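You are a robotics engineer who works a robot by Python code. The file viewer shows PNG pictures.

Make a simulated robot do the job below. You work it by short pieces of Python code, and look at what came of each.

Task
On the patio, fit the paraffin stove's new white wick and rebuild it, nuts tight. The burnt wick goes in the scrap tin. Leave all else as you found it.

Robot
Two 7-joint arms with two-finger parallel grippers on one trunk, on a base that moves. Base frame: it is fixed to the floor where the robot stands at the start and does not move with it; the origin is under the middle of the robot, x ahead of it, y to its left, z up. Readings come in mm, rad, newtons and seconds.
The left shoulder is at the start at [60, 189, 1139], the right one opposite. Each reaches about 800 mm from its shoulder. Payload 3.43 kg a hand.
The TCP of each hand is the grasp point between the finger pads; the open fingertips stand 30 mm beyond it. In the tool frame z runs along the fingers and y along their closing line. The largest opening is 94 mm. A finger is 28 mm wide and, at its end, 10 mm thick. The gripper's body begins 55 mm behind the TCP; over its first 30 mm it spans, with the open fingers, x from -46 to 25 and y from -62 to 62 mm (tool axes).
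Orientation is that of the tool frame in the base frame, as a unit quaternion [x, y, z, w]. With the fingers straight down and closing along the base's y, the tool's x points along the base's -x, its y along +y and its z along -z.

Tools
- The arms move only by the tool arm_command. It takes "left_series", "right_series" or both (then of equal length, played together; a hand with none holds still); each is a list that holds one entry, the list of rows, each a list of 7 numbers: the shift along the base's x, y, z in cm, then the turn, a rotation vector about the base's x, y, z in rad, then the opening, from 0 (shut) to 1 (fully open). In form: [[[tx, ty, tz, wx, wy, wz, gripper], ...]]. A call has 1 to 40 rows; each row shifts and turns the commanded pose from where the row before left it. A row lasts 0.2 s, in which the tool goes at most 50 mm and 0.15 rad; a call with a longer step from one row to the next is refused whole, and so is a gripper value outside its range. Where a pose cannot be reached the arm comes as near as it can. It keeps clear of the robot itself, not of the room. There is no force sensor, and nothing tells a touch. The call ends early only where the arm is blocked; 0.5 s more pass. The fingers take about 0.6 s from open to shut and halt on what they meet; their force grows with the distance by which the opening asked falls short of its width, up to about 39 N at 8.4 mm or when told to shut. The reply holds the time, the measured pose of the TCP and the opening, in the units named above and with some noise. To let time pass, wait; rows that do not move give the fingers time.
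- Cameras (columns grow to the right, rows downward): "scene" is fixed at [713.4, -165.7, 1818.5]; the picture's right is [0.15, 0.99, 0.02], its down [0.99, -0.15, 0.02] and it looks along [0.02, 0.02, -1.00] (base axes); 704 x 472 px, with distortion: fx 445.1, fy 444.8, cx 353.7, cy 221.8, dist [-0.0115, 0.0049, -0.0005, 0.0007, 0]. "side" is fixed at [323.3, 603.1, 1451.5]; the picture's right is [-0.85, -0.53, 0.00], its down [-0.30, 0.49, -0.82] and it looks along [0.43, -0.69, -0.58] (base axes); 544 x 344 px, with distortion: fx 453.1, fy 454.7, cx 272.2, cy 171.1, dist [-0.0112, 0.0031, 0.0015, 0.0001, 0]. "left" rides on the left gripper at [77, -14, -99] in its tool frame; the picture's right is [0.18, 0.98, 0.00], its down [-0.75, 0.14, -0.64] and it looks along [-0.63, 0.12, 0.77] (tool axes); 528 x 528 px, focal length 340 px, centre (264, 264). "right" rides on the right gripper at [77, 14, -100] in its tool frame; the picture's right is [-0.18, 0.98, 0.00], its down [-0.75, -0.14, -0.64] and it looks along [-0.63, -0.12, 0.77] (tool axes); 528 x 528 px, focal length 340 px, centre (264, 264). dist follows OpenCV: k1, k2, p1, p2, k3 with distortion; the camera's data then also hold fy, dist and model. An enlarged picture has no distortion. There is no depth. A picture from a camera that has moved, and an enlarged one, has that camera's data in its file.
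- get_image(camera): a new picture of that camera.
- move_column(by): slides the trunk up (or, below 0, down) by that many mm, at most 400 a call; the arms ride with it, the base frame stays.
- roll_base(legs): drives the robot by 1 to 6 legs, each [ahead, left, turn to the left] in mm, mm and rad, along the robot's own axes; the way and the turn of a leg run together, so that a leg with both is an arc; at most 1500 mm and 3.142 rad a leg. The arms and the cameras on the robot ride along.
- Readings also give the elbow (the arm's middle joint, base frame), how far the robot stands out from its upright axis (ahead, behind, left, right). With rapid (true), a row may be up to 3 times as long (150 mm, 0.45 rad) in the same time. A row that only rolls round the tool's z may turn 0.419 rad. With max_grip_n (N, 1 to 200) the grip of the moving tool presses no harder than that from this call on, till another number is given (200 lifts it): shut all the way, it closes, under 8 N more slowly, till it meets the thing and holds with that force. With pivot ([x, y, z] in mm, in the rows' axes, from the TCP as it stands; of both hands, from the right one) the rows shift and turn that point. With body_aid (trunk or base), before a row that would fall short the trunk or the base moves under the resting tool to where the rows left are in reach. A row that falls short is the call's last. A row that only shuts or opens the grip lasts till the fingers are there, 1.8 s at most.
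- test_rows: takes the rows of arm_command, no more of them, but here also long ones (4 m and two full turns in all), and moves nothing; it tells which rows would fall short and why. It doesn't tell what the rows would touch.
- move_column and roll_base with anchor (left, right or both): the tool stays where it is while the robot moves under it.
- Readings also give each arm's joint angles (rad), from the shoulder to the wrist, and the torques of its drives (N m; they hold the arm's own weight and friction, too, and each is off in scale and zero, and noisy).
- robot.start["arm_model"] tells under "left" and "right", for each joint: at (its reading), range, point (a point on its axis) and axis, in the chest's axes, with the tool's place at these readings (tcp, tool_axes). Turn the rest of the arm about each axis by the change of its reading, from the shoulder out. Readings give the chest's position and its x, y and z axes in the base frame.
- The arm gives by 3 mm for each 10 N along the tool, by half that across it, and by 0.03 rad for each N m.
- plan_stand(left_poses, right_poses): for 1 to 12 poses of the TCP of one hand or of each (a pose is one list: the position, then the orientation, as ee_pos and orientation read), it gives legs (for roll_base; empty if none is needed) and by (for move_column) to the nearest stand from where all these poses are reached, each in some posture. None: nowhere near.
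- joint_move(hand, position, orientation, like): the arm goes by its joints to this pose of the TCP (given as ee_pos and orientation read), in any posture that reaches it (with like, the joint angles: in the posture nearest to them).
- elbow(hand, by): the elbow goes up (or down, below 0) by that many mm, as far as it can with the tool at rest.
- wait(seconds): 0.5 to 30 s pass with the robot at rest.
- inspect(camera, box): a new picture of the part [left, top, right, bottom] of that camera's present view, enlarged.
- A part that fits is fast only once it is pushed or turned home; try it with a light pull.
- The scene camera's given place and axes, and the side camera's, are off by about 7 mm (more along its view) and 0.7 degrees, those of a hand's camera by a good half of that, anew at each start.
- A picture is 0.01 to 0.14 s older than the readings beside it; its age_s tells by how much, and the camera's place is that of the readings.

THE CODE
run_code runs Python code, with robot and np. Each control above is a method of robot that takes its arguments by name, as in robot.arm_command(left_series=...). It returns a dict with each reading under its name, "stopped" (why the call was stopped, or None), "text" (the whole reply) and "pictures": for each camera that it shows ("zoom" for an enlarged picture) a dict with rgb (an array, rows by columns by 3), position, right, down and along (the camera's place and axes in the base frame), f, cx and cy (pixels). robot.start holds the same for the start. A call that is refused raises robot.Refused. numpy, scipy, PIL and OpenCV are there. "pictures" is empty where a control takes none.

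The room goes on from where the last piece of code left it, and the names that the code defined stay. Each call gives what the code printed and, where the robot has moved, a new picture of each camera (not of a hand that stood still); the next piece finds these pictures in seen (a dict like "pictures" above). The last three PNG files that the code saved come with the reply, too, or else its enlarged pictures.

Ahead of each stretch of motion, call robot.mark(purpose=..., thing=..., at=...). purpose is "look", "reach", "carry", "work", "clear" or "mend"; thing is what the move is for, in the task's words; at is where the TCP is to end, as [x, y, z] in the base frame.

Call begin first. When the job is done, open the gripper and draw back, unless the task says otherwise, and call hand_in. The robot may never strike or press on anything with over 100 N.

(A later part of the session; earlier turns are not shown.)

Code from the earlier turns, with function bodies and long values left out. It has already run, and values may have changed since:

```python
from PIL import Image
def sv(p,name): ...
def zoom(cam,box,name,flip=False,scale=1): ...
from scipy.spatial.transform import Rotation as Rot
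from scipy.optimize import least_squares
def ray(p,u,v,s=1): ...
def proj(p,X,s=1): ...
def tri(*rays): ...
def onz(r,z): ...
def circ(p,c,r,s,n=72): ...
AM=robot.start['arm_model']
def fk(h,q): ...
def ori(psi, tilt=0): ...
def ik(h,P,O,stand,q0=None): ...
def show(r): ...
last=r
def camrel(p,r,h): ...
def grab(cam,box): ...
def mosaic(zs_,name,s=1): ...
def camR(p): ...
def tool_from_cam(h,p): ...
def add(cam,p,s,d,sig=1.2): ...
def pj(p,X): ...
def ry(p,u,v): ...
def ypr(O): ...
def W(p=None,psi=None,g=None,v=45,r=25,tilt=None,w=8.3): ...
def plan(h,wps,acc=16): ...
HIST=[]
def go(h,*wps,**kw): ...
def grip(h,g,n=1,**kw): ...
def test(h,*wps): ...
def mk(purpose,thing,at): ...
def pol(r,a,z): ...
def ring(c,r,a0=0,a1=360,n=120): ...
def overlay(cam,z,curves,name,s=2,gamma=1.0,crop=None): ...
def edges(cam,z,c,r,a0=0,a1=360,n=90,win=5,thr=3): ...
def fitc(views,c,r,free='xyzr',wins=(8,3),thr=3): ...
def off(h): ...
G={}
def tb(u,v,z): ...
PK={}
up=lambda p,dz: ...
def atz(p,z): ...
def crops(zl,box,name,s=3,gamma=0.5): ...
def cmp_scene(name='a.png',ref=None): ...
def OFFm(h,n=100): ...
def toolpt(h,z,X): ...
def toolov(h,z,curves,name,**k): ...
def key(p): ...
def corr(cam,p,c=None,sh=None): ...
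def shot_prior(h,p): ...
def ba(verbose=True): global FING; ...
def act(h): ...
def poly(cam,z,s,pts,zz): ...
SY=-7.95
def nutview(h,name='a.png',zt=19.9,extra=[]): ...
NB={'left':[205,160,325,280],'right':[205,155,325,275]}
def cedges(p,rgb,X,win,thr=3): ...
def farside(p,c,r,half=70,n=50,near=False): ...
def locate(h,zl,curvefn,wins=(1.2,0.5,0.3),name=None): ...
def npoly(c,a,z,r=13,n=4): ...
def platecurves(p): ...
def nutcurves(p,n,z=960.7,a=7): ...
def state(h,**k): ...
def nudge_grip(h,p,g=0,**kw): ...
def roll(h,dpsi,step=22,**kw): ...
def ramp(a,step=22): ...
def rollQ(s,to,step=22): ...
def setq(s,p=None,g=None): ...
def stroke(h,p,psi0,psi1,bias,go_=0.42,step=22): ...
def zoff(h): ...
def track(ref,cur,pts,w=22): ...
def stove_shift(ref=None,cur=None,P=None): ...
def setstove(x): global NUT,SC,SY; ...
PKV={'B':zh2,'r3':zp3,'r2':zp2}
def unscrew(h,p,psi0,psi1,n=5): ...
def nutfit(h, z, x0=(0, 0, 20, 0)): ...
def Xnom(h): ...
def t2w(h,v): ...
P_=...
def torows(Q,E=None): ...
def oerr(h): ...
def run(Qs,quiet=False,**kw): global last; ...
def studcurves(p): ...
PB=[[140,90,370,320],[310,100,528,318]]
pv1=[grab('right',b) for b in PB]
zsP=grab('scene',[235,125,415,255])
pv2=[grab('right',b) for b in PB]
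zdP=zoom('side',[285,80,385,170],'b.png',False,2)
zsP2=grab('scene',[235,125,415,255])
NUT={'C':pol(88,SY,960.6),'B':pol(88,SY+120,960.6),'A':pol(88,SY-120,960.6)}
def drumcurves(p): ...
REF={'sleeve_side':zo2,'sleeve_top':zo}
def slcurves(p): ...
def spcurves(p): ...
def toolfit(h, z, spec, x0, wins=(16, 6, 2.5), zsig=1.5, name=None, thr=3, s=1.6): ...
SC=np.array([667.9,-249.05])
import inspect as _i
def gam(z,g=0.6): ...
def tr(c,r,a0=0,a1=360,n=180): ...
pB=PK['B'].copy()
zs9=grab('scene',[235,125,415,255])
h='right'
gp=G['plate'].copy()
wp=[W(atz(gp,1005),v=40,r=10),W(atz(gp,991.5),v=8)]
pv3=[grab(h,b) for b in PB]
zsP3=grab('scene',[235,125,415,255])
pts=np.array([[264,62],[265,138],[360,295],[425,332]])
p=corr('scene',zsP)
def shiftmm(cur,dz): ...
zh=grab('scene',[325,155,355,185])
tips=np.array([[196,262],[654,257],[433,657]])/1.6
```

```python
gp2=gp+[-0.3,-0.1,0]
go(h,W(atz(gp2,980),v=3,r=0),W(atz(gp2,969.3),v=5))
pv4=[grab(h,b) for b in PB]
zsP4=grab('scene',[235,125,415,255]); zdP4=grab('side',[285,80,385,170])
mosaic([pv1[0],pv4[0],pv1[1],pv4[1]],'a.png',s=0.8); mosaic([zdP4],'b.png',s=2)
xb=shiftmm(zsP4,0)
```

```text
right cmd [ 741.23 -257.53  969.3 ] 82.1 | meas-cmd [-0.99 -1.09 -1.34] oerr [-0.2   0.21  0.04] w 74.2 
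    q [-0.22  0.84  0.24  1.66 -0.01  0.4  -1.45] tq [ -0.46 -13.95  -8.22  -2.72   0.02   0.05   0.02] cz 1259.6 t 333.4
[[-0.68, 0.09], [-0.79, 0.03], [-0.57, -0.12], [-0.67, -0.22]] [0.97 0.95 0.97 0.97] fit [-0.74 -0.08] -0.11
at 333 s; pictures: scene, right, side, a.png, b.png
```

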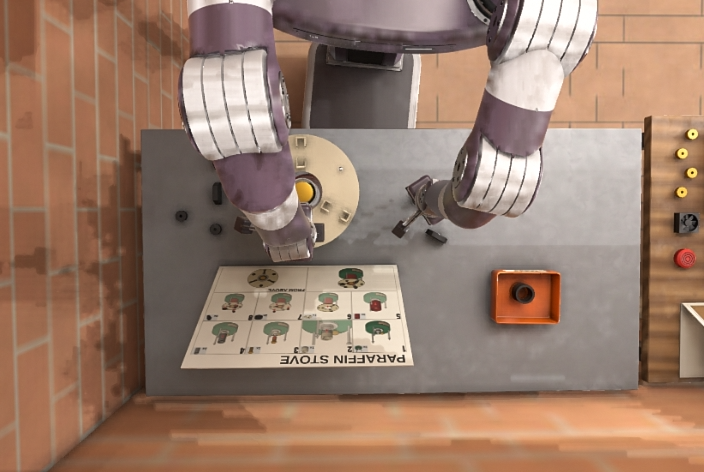

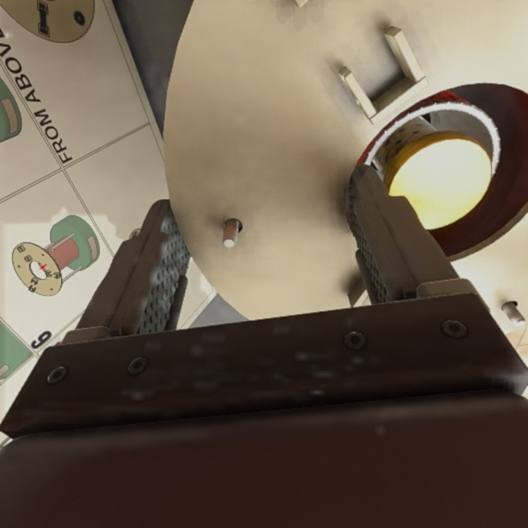

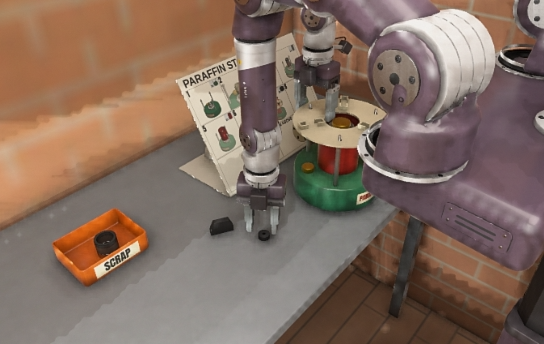

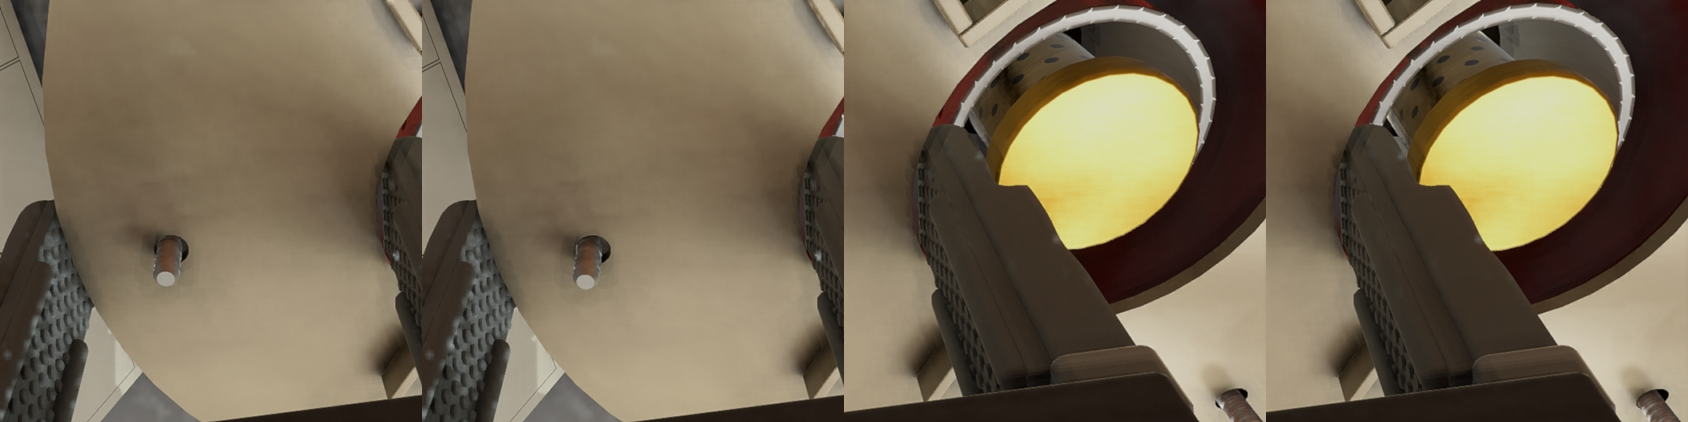

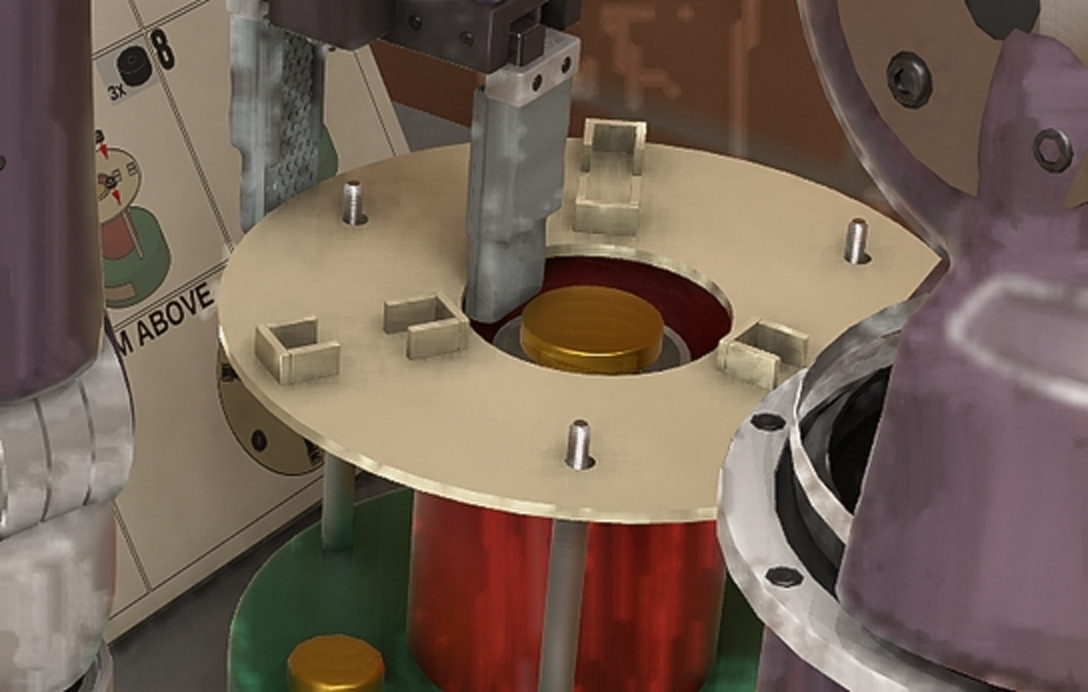

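```python
gp3=gp2+[0.9,0,0]
mk('work','top plate',atz(gp3,965.5))
go(h,W(atz(gp3,965.5),v=3))
print('press',zoff(h))
mk('clear','top plate',atz(gp3,1010))
p0=atz(gp3,969.0)
run({h:np.array([state(h),state(h,p=p0),state(h,p=p0,g=0.86)])})
pv5=[grab(h,b) for b in PB]; zsP5=grab('scene',[235,125,415,255])
mosaic([pv1[0],pv5[0],pv1[1],pv5[1]],'a.png',s=0.8)
xb=shiftmm(zsP5,0)
print({k:v for k,v in last.items() if k not in('pictures','text')})
```

```text
right cmd [ 742.13 -257.53  965.5 ] 82.1 | meas-cmd [-0.13 -2.43  2.65] oerr [-0.27  0.2  -0.08] w 74.4 
    q [-0.22  0.84  0.24  1.66 -0.01  0.41 -1.45] tq [  0.08 -11.19  -7.27  -2.56  -0.06  -0.12   0.05] cz 1258.8 t 333.9
press 2.6532392460301253
right cmd [ 742.13 -257.53  969.  ] 82.1 | meas-cmd [-0.33 -2.18 -2.  ] oerr [-0.29  0.2  -0.05] w 81.1 
    q [-0.22  0.84  0.24  1.66 -0.01  0.4  -1.45] tq [ -0.25 -13.22  -8.19  -2.68  -0.01   0.17   0.02] cz 1259.2 t 334.6
[[0.26, -0.02], [0.16, -0.09], [0.4, -0.17], [0.41, -0.31]] [0.96 0.95 0.96 0.96] fit [ 0.24 -0.18] -0.11
{'stopped': None, 'clock': 334.6, 'left_ee_pos': [721.8, 3.7, 816.2], 'left_orientation': [0.84, -0.543, -0.001, 0.0], 'left_gripper_width': 42.2, 'left_joint angles': [-0.122, 1.087, 0.515, 1.583, 0.003, -0.042, 2.358], 'left_joint torques': [-0.07, -14.8, -5.65, -0.38, 0.14, -0.03, 0.05], 'left_elbow': [699.8, 13.7, 1293.5], 'right_ee_pos': [742.4, -259.5, 966.8], 'right_orientation': [-0.657, 0.754, 0.001, -0.003], 'right_gripper_width': 81.1, 'right_joint angles': [-0.218, 0.845, 0.243, 1.656, -0.007, 0.403, -1.454], 'right_joint torques': [-0.25, -13.22, -8.19, -2.68, -0.01, 0.17, 0.02], 'right_elbow': [606.0, -253.8, 1409.0], "right joints allow a turn about the tool's z of": [4.363, -1.571], 'trunk travel left (down, up)': [-832.0, 158.0], 'robot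 x, y, heading': [318.5, -49.9, -0.244], 'stands out': [520.0, 242.0, 262.0, 267.0], 'chest position': [318.6, -48.9, 1259.2], 'chest axes': [[0.9698, -0.2438, -0.001], [0.2438, 0.9698, -0.0001], [0.001, -0.0002, 1.0]]}
at 335 s; pictures: scene, right, side, a.png
```

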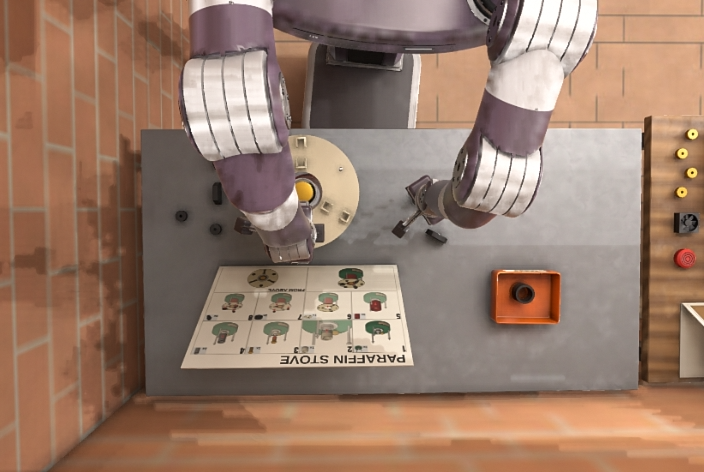

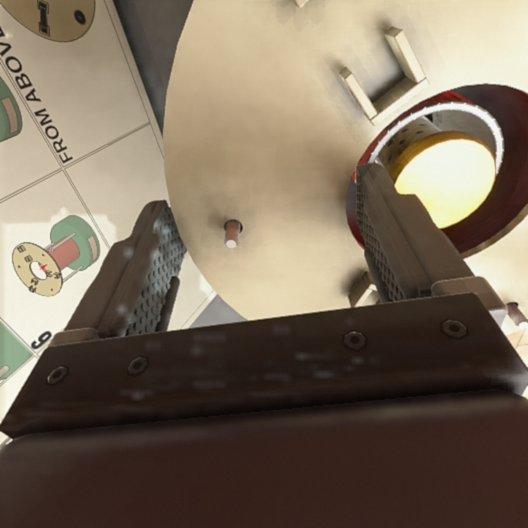

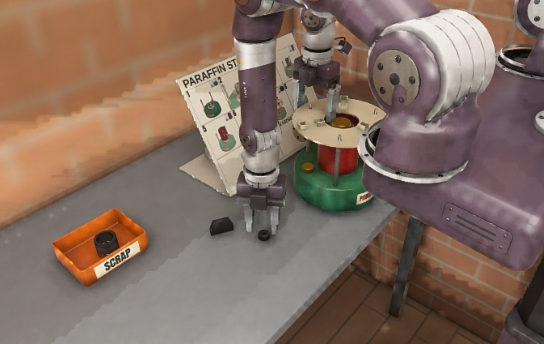

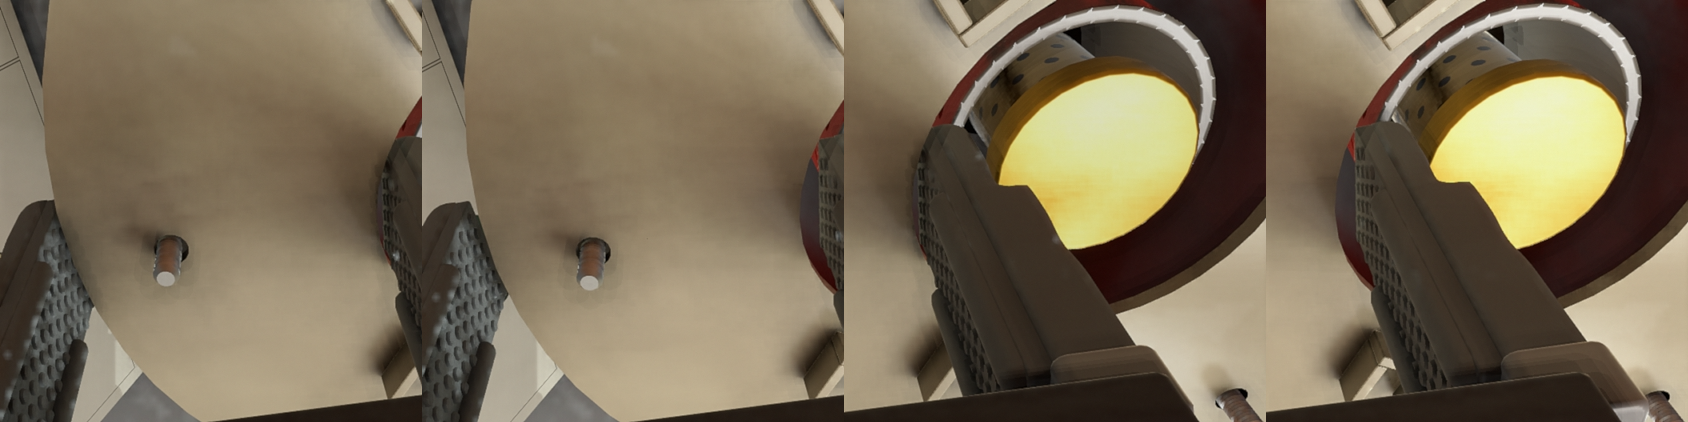

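```python
def ik0(h,P,psi,zc,q0):
    x,y,hd=318.5,-49.3,-0.246
    Rb=Rot.from_euler('z',hd).as_matrix(); Pc=Rb.T@(np.array(P,float)-[x,y,zc]); Oc=Rb.T@ori(psi).as_matrix()
    def f(q):
        p,R,_=fk(h,q); return np.r_[p-Pc,200*Rot.from_matrix(R@Oc.T).as_rotvec(),100*q[4]]
    s=least_squares(f,q0); return s.x,np.linalg.norm(s.fun)
qR=np.array(last['right_joint angles']); qL=np.array(last['left_joint angles'])
print(np.round(AM['right']['range'],2).tolist()); print(np.round(AM['left']['range'],2).tolist())
for zc in (1180,1200,1260,1320,1340,1360):
    print(zc)
    for hh,n,P,psi in (('right','A',atz(NUT['A'],983),82),('right','C',atz(NUT['C'],983),82),('left','B',atz(NUT['B'],983),82),('right','pkA',PK['A'],105),('right','pkr1',PK['r1'],-8),('right','pkr2',PK['r2'],-8),('left','pkr3',PK['r3'],0),('right','r1',G['r1'],-8),('right','r2',G['r2'],-68),('left','r3',G['r3'],0)):
        q,e=ik0(hh,P,psi,zc,qR if hh=='right' else qL); print('   ',hh,n,q.round(2),round(e,1))
```

```text
[[-2.25, 2.25], [-0.31, 2.71], [-0.45, 1.66], [0.03, 2.57], [-2.86, 2.86], [-2.01, 0.96], [-3.0, 3.0]]
[[-2.25, 2.25], [-0.31, 2.71], [-0.45, 1.66], [0.03, 2.57], [-2.86, 2.86], [-2.01, 0.96], [-3.0, 3.0]]
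1180
    right A [ 0.   -0.61  2.79 -0.47  0.    1.44 -1.68] 0.0
    right C [-0.21  0.11  1.71  0.15  0.    1.17 -1.47] 0.0
    left B [-0.69 -0.26  1.66  0.82  0.    0.92  2.36] 0.0
    right pkA [ 0.48  0.93  1.36 -0.06 -0.    0.9  -2.56] 0.0
    right pkr1 [ 0.49  1.38  2.36 -1.74 -0.    1.14 -0.6 ] 0.0
    right pkr2 [ 0.37  0.46  1.97 -0.1   0.    0.81 -0.48] 0.0
    left pkr3 [ 0.03  3.38 -2.    0.33 -0.    1.42  0.22] 0.0
    right r1 [-0.29  0.97 -3.28  3.96  0.    1.49  0.18] 0.0
    right r2 [-0.06  2.09 -2.5   2.32  0.    1.23  1.  ] 0.0
    left r3 [-0.56  1.89 -2.01  2.14  0.    1.12  0.81] 0.0
1200
    right A [ 0.   -0.6   2.78 -0.4   0.    1.36 -1.68] 0.0
    right C [-0.21  0.69  1.91 -0.98  0.    1.52 -1.47] 0.0
    left B [-0.69  0.75  2.31 -1.49  0.    1.57  2.36] 0.0
    right pkA [ 0.48  1.02  1.31 -0.07 -0.    0.88 -2.56] 0.0
    right pkr1 [ 0.49  0.68  2.44 -0.85 -0.    0.87 -0.6 ] 0.0
    right pkr2 [ 0.37  0.53  1.88 -0.    0.    0.73 -0.48] 0.0
    left pkr3 [ 0.03  3.17 -2.26  1.14 -0.    1.09  0.22] 0.0
    right r1 [-0.29  0.42 -3.3   4.57  0.    1.45  0.18] 0.0
    right r2 [-0.06 -0.22  2.01  0.22  0.    1.13  1.  ] 0.0
    left r3 [-0.56  1.5  -5.1   4.71  0.    2.03  0.81] 0.0
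1260
    right A [ 0.   -0.26  2.73 -0.48  0.    1.15 -1.68] 0.0
    right C [-0.21  1.06  1.78 -1.2   0.    1.5  -1.47] 0.0
    left B [-0.69  0.7   2.32 -1.22  0.    1.33  2.36] 0.0
    right pkA [ 0.48  1.32  1.1  -0.13 -0.    0.84 -2.56] 0.0
    right pkr1 [ 0.49  1.2   2.2  -1.09 -0.    0.83 -0.6 ] 0.0
    right pkr2 [ 0.37  0.87  1.74 -0.14  0.    0.67 -0.48] 0.0
    left pkr3 [ 0.03  3.29 -1.93  0.65 -0.    1.13  0.22] 0.0
    right r1 [-0.29 -1.57 -2.94  6.18  0.    1.47  0.18] 0.0
    right r2 [-0.06  0.41  2.27 -0.81  0.    1.28  1.  ] 0.0
    left r3 [-0.56  1.83 -1.69  2.22  0.    0.78  0.81] 0.0
1320
    right A [ 0.    1.14  2.55 -1.7   0.    1.15 -1.68] 0.0
    right C [-0.21  1.4   1.55 -1.27  0.    1.46 -1.47] 0.0
    left B [-0.69  0.92  2.21 -1.18  0.    1.19  2.36] 0.0
    right pkA [ 0.48  2.08  0.46 -0.51 -0.    1.11 -2.56] 0.0
    right pkr1 [ 0.49  1.67 -0.22  1.9   0.   -0.21 -0.6 ] 0.0
    right pkr2 [ 0.37  1.25  1.54 -0.31  0.    0.66 -0.48] 0.0
    left pkr3 [ 0.03  3.19 -1.29  0.03 -0.    1.21  0.22] 0.0
    right r1 [-0.29  1.07 -0.22  2.49 -0.   -0.2   0.18] 0.1
    right r2 [-0.06  0.95  2.13 -1.21  0.    1.27  1.  ] 0.0
    left r3 [-0.56  2.53 -2.16  1.79  0.    0.98  0.81] 0.0
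1340
    right A [ 0.    1.41  2.41 -1.85  0.    1.17 -1.68] 0.0
    right C [-0.21  1.71  1.23 -1.37  0.    1.57 -1.47] 0.0
    left B [-0.69  0.29  1.78  0.44  0.    0.64  2.36] 0.0
    right pkA [ 0.48  2.33  0.05 -0.35 -0.    1.11 -2.56] 0.0
    right pkr1 [ 0.49  1.19  1.8  -0.35 -0.    0.5  -0.6 ] 0.0
    right pkr2 [ 0.37  1.23  1.12  0.43  0.    0.36 -0.48] 0.0
    left pkr3 [ 0.03  3.07 -0.98 -0.19 -0.    1.24  0.22] 0.0
    right r1 [-0.29  1.14 -0.22  2.45 -0.   -0.24  0.18] 0.1
    right r2 [-0.06  1.09  2.06 -1.26  0.    1.26  1.  ] 0.0
    left r3 [-0.56  2.27 -1.9   2.    0.    0.77  0.81] 0.0
1360
    right A [ 0.    1.63  2.23 -1.93  0.    1.2  -1.68] 0.0
    right C [-0.21  1.8   1.14 -1.34  0.    1.54 -1.47] 0.0
    left B [-0.69  0.39  1.84  0.26  0.    0.66  2.36] 0.0
    right pkA [ 0.48  2.09  0.28 -0.14 -0.    0.9  -2.56] 0.0
    right pkr1 [ 0.49  1.25  1.66 -0.2  -0.    0.43 -0.6 ] 0.0
    right pkr2 [ 0.37  1.4   1.29 -0.11  0.    0.56 -0.48] 0.0
    left pkr3 [ 0.03  2.91 -0.6  -0.4  -0.    1.23  0.22] 0.0
    right r1 [-0.29  1.22 -0.22  2.41 -0.   -0.27  0.18] 0.1
    right r2 [-0.06  1.13  2.02 -1.21  0.    1.2   1.  ] 0.0
    left r3 [-0.56  2.01 -1.5   2.07  0.    0.56  0.81] 0.0
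at 335 s; pictures: none, as the robot has not moved
```

```python
seenp=set()
rows_={'left':[],'right':[]}
for hh,c,r,_ in HIST:
    k=(hh,)+tuple(np.round(c['p']/15))
    rows_[hh].append((c['p'],np.array(r[hh+'_joint angles']),r['chest position'][2]))
    if k in seenp: continue
    seenp.add(k)
    if c['p'][2]>960 or c['p'][2]<815: print(hh,c['p'].round(0),round(c['psi']),np.array(r[hh+'_joint angles']).round(2),r['chest position'][2])
```

```text
right [ 594. -237. 1035.] -8 [-0.29  0.3   0.48  2.18 -0.01  0.17  0.19] 1258.7
right [ 593. -236.  996.] -8 [-0.29  0.41  0.55  2.12 -0.02  0.06  0.2 ] 1258.7
right [ 593. -236. 1002.] -8 [-0.29  0.39  0.55  2.13 -0.01  0.07  0.19] 1258.7
right [ 550. -447.  810.] -8 [ 0.48  1.04  0.64  1.56  0.04 -0.1  -0.63] 1258.9
right [ 696. -317.  998.] -68 [-0.06  0.61  0.42  1.75 -0.    0.37  1.  ] 1258.8
right [ 696. -317. 1023.] -68 [-0.06  0.55  0.4   1.78  0.    0.43  1.  ] 1258.8
right [ 629. -459.  815.] -8 [ 0.37  1.12  0.51  1.38 -0.02  0.12 -0.45] 1258.8
left [ 715. -188. 1030.] -128 [-0.56  0.72  0.21  1.66  0.01  0.55 -1.44] 1258.8
left [ 716. -187.  997.] -128 [-0.56  0.79  0.23  1.63  0.    0.49 -1.43] 1258.8
left [811.  34. 810.] -128 [ 0.03  1.28  0.3   1.37  0.    0.2  -2.02] 1262.0
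left [ 635. -165.  983.] -203 [-0.68  0.66  0.37  1.85 -0.    0.26 -2.61] 1262.0
left [ 636. -165. 1013.] 114 [-0.68  0.45  0.59  1.72  0.    0.38  2.92] 1261.7
left [720.   2. 795.] 114 [-0.13  1.06  0.74  1.34  0.04 -0.    2.33] 1263.5
right [ 755. -258.  983.] -166 [-0.22  0.77  0.39  1.5  -0.    0.48  2.86] 1263.5
right [ 755. -259. 1014.] 150 [-0.22  0.62  0.52  1.44 -0.    0.57 -2.64] 1264.1
right [ 712. -477.  798.] 127 [ 0.3   1.33  0.46  0.93  0.    0.43 -2.76] 1263.9
right [ 614. -315.  983.] -166 [-0.    0.38  0.76  1.86  0.03  0.15  2.62] 1266.3
right [ 614. -317. 1009.] 148 [-0.    0.8  -0.22  2.46 -0.06  0.1  -2.76] 1254.3
right [ 671. -551.  796.] 105 [ 0.49  1.62 -0.19  1.32 -0.    0.39 -2.57] 1254.4
right [ 742. -258.  990.] 82 [-0.22  0.94 -0.08  1.86 -0.01  0.43 -1.45] 1254.3
right [ 742. -257.  970.] 82 [-0.22  0.99 -0.06  1.84 -0.01  0.39 -1.45] 1254.3
right [ 701. -519. 1005.] 82 [ 0.39  0.99 -0.09  1.64 -0.    0.6  -2.06] 1255.5
left [ 675. -203.  980.] -8 [-0.66  0.65  0.53  1.5   0.01  0.46  0.76] 1257.3
left [ 668. -248.  975.] -8 [-0.74  0.75  0.49  1.35 -0.    0.56  0.85] 1257.2
left [ 670. -248.  965.] -8 [-0.73  0.77  0.5   1.33  0.01  0.54  0.83] 1257.2
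left [ 669. -248.  989.] -8 [-0.73  0.71  0.5   1.35  0.    0.58  0.84] 1257.0
left [631. -56. 809.] -8 [-0.45  0.96  0.76  1.59 -0.   -0.17  0.57] 1251.9
left [ 674. -202. 1082.] -8 [-0.66  0.49  0.36  1.63 -0.    0.66  0.77] 1261.7
left [ 674. -202.  965.] -8 [-0.66  0.77  0.4   1.57 -0.    0.4   0.78] 1261.6
right [ 742. -258.  966.] 82 [-0.22  0.84  0.24  1.66 -0.01  0.4  -1.45] 1258.8
at 335 s; pictures: none, as the robot has not moved
```

```python
sd=robot.get_image(camera='side')['pictures']['side']; ps=corr('side',sd)
Rb=Rot.from_euler('z',-0.246).as_matrix(); c0=np.array([318.5,-49.3,0])
for uv in [(360,195),(400,215),(528,266),(410,215),(400,310)]:
    r_=ry(ps,*uv); o,dv=r_ if isinstance(r_,tuple) else (None,None)
    ol=Rb.T@(o-c0); dl=Rb.T@dv
    print(uv,[ (ol+dl*(yy-ol[1])/dl[1]).round(0).tolist() for yy in (260,200,120)])
print('stove local',Rb.T@(np.r_[SC,947]-c0),'table edge',[ (Rb.T@(tb(0,v,759)-c0)).round(0) for v in (100,400,700,900)])
print(AM['left']['point'][:2], robot.start['chest position'])
```

```text
(360, 195) [[78.0, 260.0, 1109.0], [116.0, 200.0, 1054.0], [167.0, 120.0, 981.0]]
(400, 215) [[23.0, 260.0, 1112.0], [52.0, 200.0, 1058.0], [91.0, 120.0, 985.0]]
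(528, 266) [[-112.0, 260.0, 1134.0], [-105.0, 200.0, 1083.0], [-95.0, 120.0, 1014.0]]
(410, 215) [[11.0, 260.0, 1119.0], [38.0, 200.0, 1066.0], [75.0, 120.0, 995.0]]
(400, 310) [[-4.0, 260.0, 968.0], [21.0, 200.0, 891.0], [54.0, 120.0, 787.0]]
stove local [ 387.53 -108.65  947.  ] table edge [array([ 260., -421.,  759.]), array([ 231., -122.,  759.]), array([203., 177., 759.]), array([184., 376., 759.])]
[[59.4, 189.1, -101.4], [59.4, 189.1, -1.4]] [0.9, 0.4, 1139.3]
at 335 s; pictures: none, as the robot has not moved
```

```python
zb=grab('left',[205,140,325,260])
xB=nutfit('left',zb,x0=(0,0,43,0))
pkB=PKV['B']; pkB=pkB[0] if isinstance(pkB,(list,tuple)) else pkB
xBp=nutfit('left',pkB,x0=(0,0,22,0))
def nutov(h,z,x,name=None,s=1.3):
    P,O=tool_from_cam(h,z); cs=[P+np.vstack(npoly(x[:2],x[3],zz,n=6))@O.T for zz in (x[2]+.4,x[2]+10.4)]
    return overlay(h,z,cs,name,s=s,gamma=0.55)
Image.fromarray(np.hstack([nutov('left',zb,xB),nutov('left',pkB,xBp)])).save('a.png')
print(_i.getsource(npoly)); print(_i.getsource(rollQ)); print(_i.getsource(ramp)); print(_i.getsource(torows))
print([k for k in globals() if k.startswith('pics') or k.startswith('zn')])
```

```text
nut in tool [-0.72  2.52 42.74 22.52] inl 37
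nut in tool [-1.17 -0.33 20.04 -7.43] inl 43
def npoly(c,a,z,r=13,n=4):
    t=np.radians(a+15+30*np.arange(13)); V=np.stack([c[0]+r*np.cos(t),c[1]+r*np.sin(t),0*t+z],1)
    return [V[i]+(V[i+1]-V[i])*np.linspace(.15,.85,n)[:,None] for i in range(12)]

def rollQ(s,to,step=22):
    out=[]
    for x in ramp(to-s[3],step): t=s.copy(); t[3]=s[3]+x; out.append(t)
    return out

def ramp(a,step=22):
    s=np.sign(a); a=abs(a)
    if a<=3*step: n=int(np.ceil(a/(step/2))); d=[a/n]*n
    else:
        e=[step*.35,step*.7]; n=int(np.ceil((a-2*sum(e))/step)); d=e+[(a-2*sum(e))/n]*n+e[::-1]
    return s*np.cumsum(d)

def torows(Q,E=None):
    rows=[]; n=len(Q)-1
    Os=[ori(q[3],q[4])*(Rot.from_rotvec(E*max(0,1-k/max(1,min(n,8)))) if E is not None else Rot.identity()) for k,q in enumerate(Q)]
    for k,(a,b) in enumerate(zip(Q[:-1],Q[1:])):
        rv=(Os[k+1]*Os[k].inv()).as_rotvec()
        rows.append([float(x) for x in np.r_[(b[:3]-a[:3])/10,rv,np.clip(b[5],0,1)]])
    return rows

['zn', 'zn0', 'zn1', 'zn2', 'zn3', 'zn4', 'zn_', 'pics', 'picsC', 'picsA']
at 335 s; pictures: a.png
```

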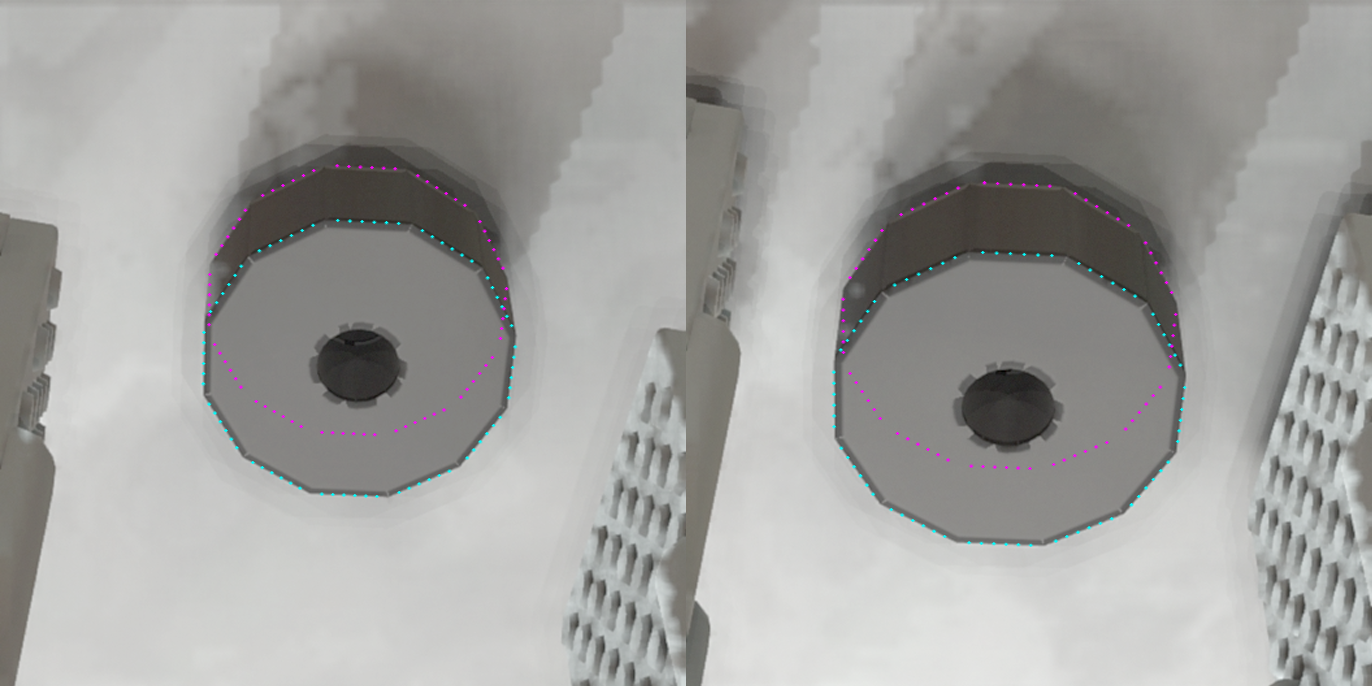

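```python
pC=PK['C'].copy()
wpR=[W(atz(gp3,985),v=10,r=0),W(atz(gp3,1015),v=30,r=20),W(atz(pC,1000),psi=127,g=0.45,r=60),W(atz(pC,816),v=35)]
print(test('right',*wpR))
d=t2w('left',[-0.5,2.4,0]); pB2=atz(pB+np.r_[d[:2],0],793.0)
wpL=[W(atz(pB2,808),v=6,r=2),W(pB2,v=8)]
QL=plan('left',wpL); QR=plan('right',wpR)
QL=np.vstack([np.repeat(QL[:1],len(QR)-len(QL),0),QL])
mk('reach','nut',pB2)
run({'left':QL,'right':QR})
zb=grab('left',NB['left']); xB=nutfit('left',zb,x0=(0,0,20,0))
zc_=grab('right',[205,135,325,255]); xC=nutfit('right',zc_,x0=(0,0,42,0))
Image.fromarray(np.hstack([nutov('left',zb,xB),nutov('right',zc_,xC)])).save('a.png')
zs10=grab('scene',[235,125,415,255]); mosaic([zs10],'b.png',s=1.5)
```

```text
every row is in reach
left cmd [717.42   1.98 793.  ] 114.0 | meas-cmd [1.71 0.52 1.01] oerr [-0.12 -0.11 -0.2 ] w 42.2 
    q [-0.13  1.16  0.52  1.52  0.01 -0.06  2.36] tq [ -0.2  -15.34  -5.08   0.28   0.06  -0.1    0.11] cz 1259.3 t 338.1
right cmd [ 712.3  -476.87  816.  ] 127.0 | meas-cmd [ 0.88 -2.08 -0.18] oerr [-0.19  0.12 -0.02] w 41.7 
    q [ 0.29  1.35  0.23  1.18 -0.01  0.38 -2.75] tq [  0.01 -15.24  -7.91  -2.63  -0.03  -0.04   0.06] cz 1259.3 t 338.1
nut in tool [-0.62 -0.64 20.24 -7.34] inl 42
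nut in tool [ 0.67  0.21 41.35  6.74] inl 44
at 338 s; pictures: scene, right, left, side, a.png, b.png
```

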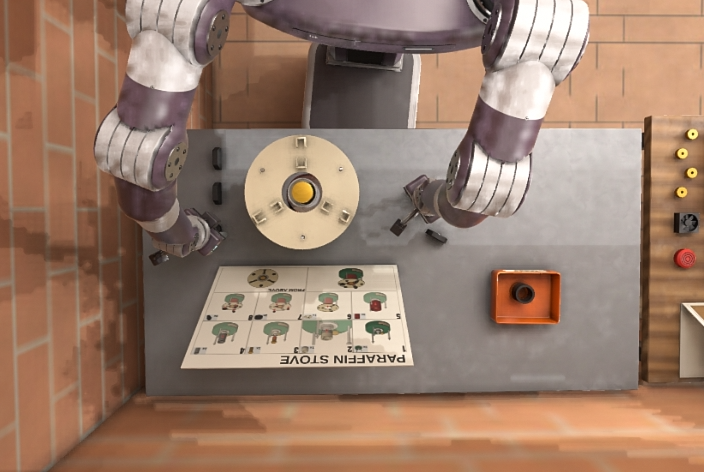

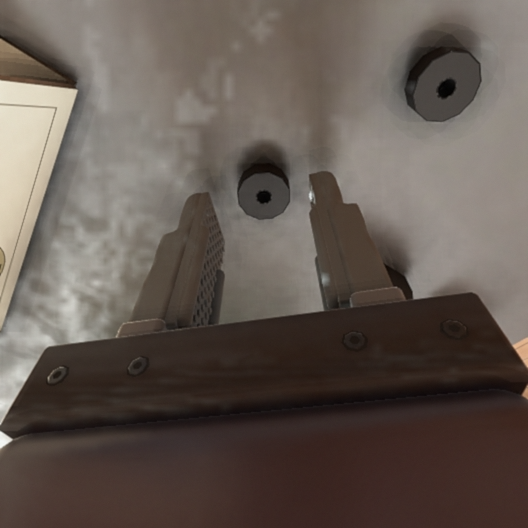

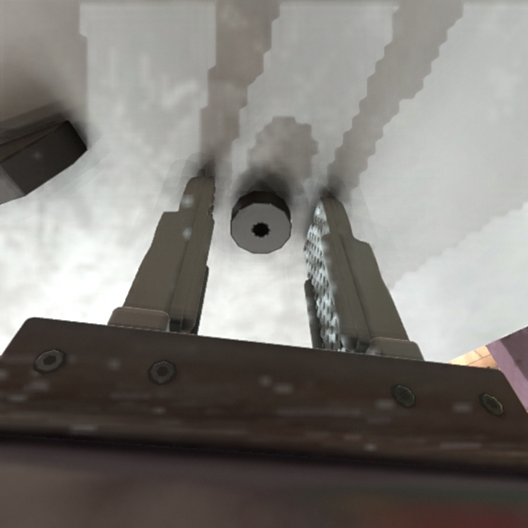

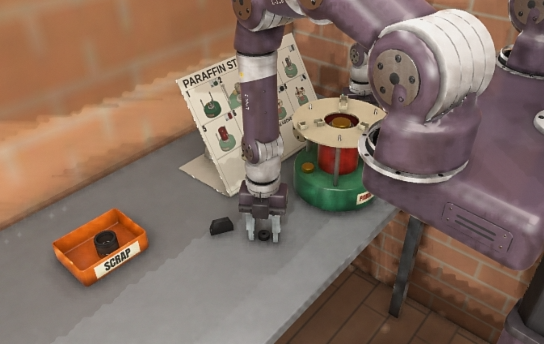

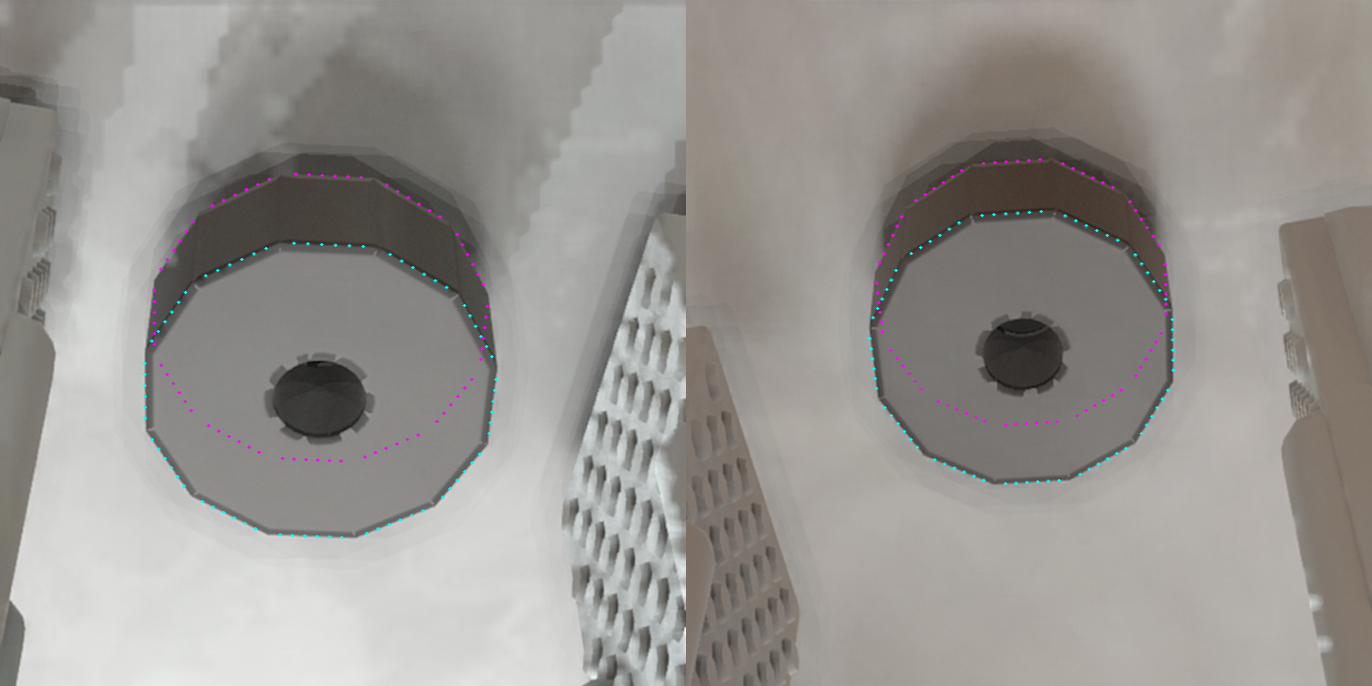

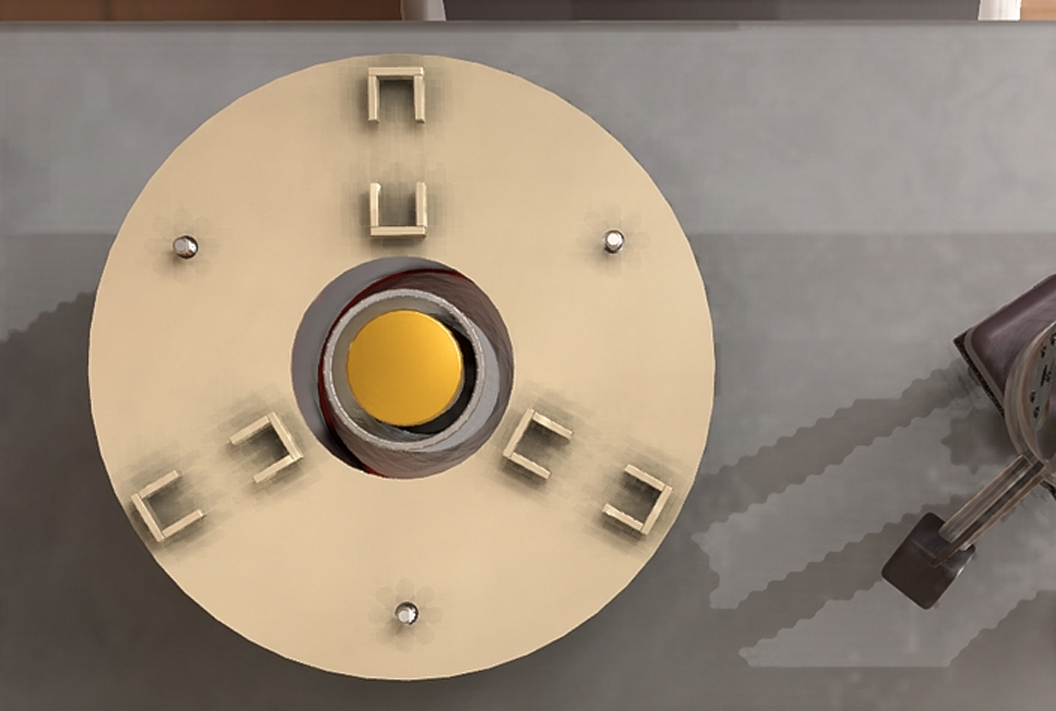

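```python
h='left'
x=stove_shift(cur=zs10,P=P_); print(SC,SY,NUT)
d=t2w(h,[-0.7,-0.5,0]); pB3=pB2+np.r_[d[:2],0]
nudge_grip(h,pB3)
zb=grab(h,NB[h]); xB=nutfit(h,zb)
sB=np.r_[NUT['B'][:2],0]-[1.0,-0.3,0]
wp=[W(atz(pB3,880),v=30,r=30),W(atz(pB3*0.7+sB*0.3,1020),r=50),W(atz(sB,1020),r=10),W(atz(sB,1011),v=8)]
print(test(h,*wp))
```

```text
stove shift [-0.55 -1.92] deg -0.06 q [0.93 0.93 0.9  0.94 0.92 0.94] res 0.12
[ 667.9  -249.05] -7.934828581176518 {'C': array([ 754.91, -261.1 ,  960.6 ]), 'B': array([ 634.69, -167.4 ,  960.6 ]), 'A': array([ 613.65, -318.36,  960.6 ])}
left cmd [717.59   2.82 793.  ] 114.0 | meas-cmd [1.73 0.37 0.44] oerr [-0.06 -0.11 -0.19] w 23.3 
    q [-0.13  1.16  0.52  1.52  0.   -0.06  2.36] tq [  0.46 -14.6   -5.54  -0.14   0.14  -0.02   0.14] cz 1259.3 t 338.7
nut in tool [-0.26  0.01 20.05 -7.63] inl 42
every row is in reach
at 339 s; pictures: scene, left, side, 603_zoom.png
```

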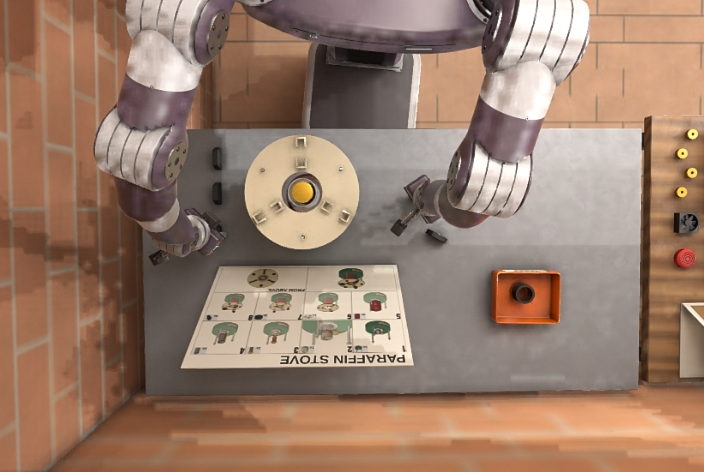

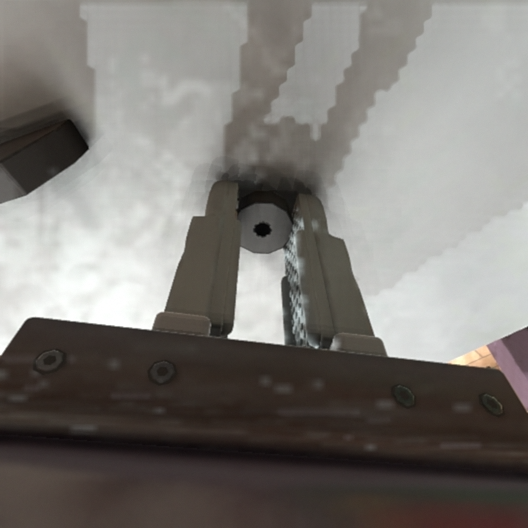

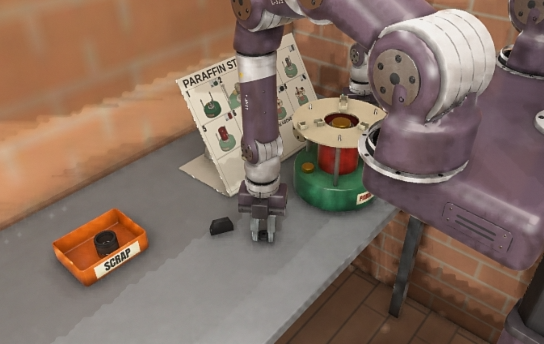

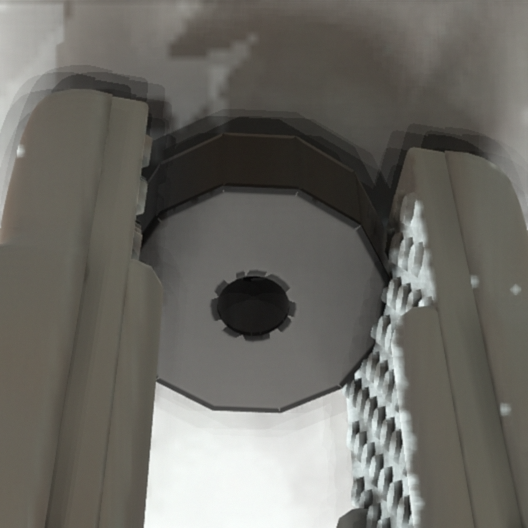

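```python
mk('carry','nut',atz(sB,986))
go(h,*wp)
zb=grab(h,[205,125,325,245]); zb2=grab(h,NB[h]); xB=nutfit(h,zb2)
zsd=grab('side',[315,105,365,155])
P,O=tool_from_cam(h,zb)
zt=P[2]
ov=overlay(h,zb,[P+ring([0,0,zt-947.2],4,0,360,24)@O.T,P+ring([0,0,zt-959],2.5,0,360,24)@O.T],'a.png',s=1.6,gamma=0.7)
mosaic([zsd],'b.png',s=1.5)
```

```text
left cmd [ 633.69 -167.1  1011.  ] 114.0 | meas-cmd [2.18 0.14 0.36] oerr [-0.11 -0.15 -0.23] w 23.3 
    q [-0.68  0.57  0.37  1.87  0.    0.35  2.92] tq [  0.28 -14.07  -7.24  -1.92   0.14  -0.04   0.1 ] cz 1259.3 t 341.7
nut in tool [-0.52  0.06 20.48 -7.49] inl 43
at 342 s; pictures: scene, left, side, a.png, b.png
```

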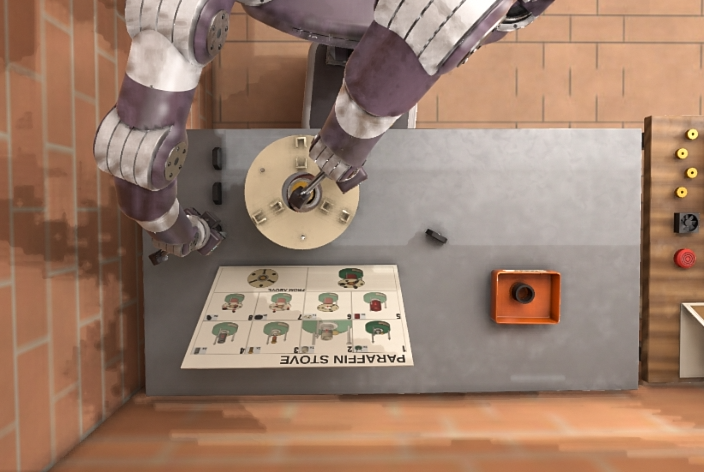

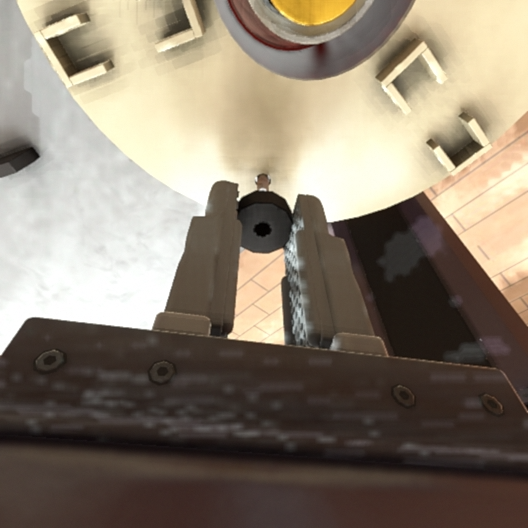

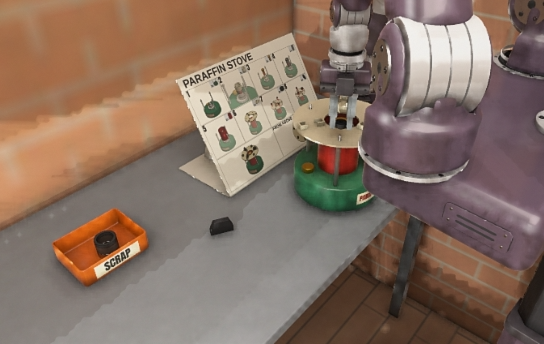

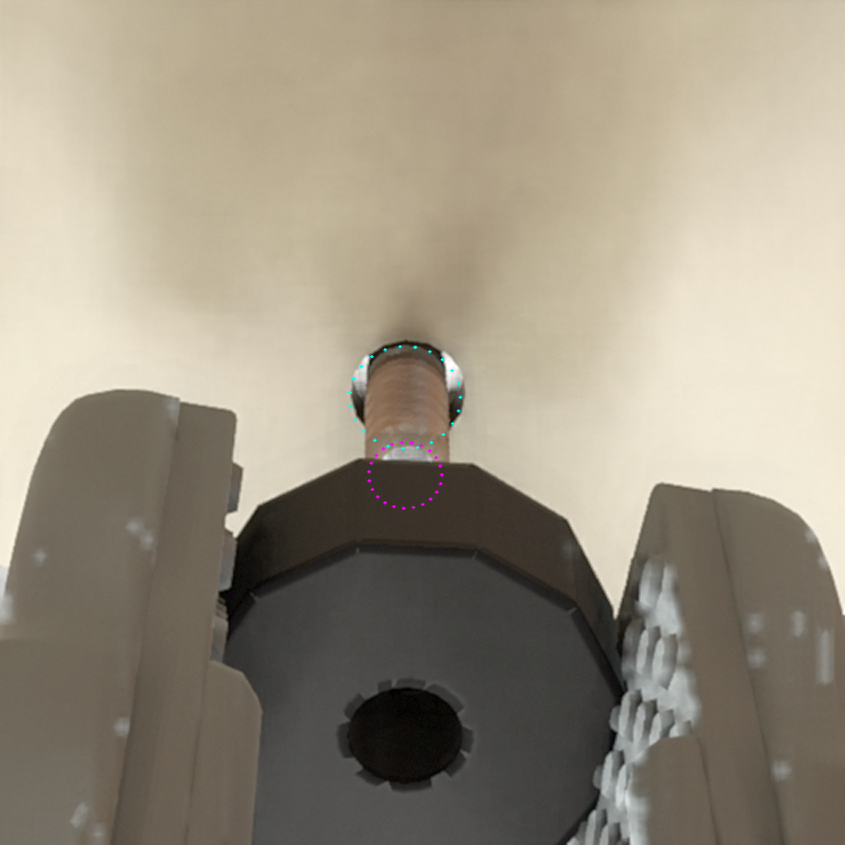

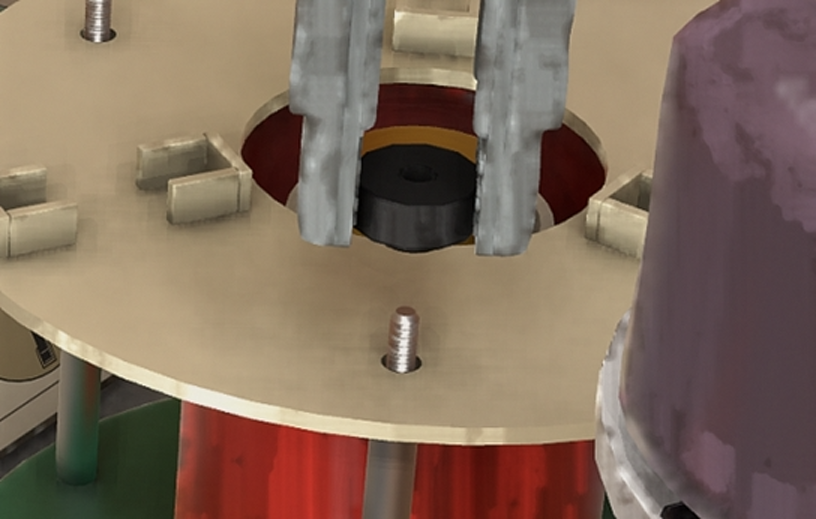

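```python
setstove(x); print(SC,SY,NUT)
def studfit(h,name=None):
    zw=[grab(h,[30,0,260,230]),grab(h,[280,0,510,230])]
    locate(h,zw,platecurves,name=name)
    k=key(zw[0]); 
    P,O=tool_from_cam(h,zw[0]); pc=corr(h,zw[0]); p0=corr(h,zw[0],sh=np.zeros(6))
    # world -> camera (located) -> nominal world -> tool
    def totool(X):
        Xc=camR(pc).T@(X-pc['position']); return O.T@(camR(p0)@Xc+p0['position']-P)
    return totool
tt=studfit(h,'a.png')
print('stud base in tool',tt(atz(NUT['B'],947.2)),'tip',tt(atz(NUT['B'],959)))
zz=tt(atz(NUT['B'],947.2))[2]
xh=toolfit(h,zb,[(0,4.05,-100,100)],[0.3,0.1,zz],wins=(6,3),zsig=0.01,name='b.png')
```

```text
[ 667.8  -248.77] -8.012599580699623 {'C': array([ 754.94, -261.04,  961.1 ]), 'B': array([ 634.85, -167.17,  961.1 ]), 'A': array([ 613.61, -318.11,  961.1 ])}
shot [-0.67 -1.12  0.09 -0.39 -0.31  0.33] n 86 med mm 0.06 tcp [ 635.05 -166.92 1011.35]
stud base in tool [ 0.3   0.17 64.15] tip [ 0.27  0.19 52.35]
in tool [ 0.25  0.19 64.15] n 46 med px 0.35
at 342 s; pictures: a.png, b.png
```

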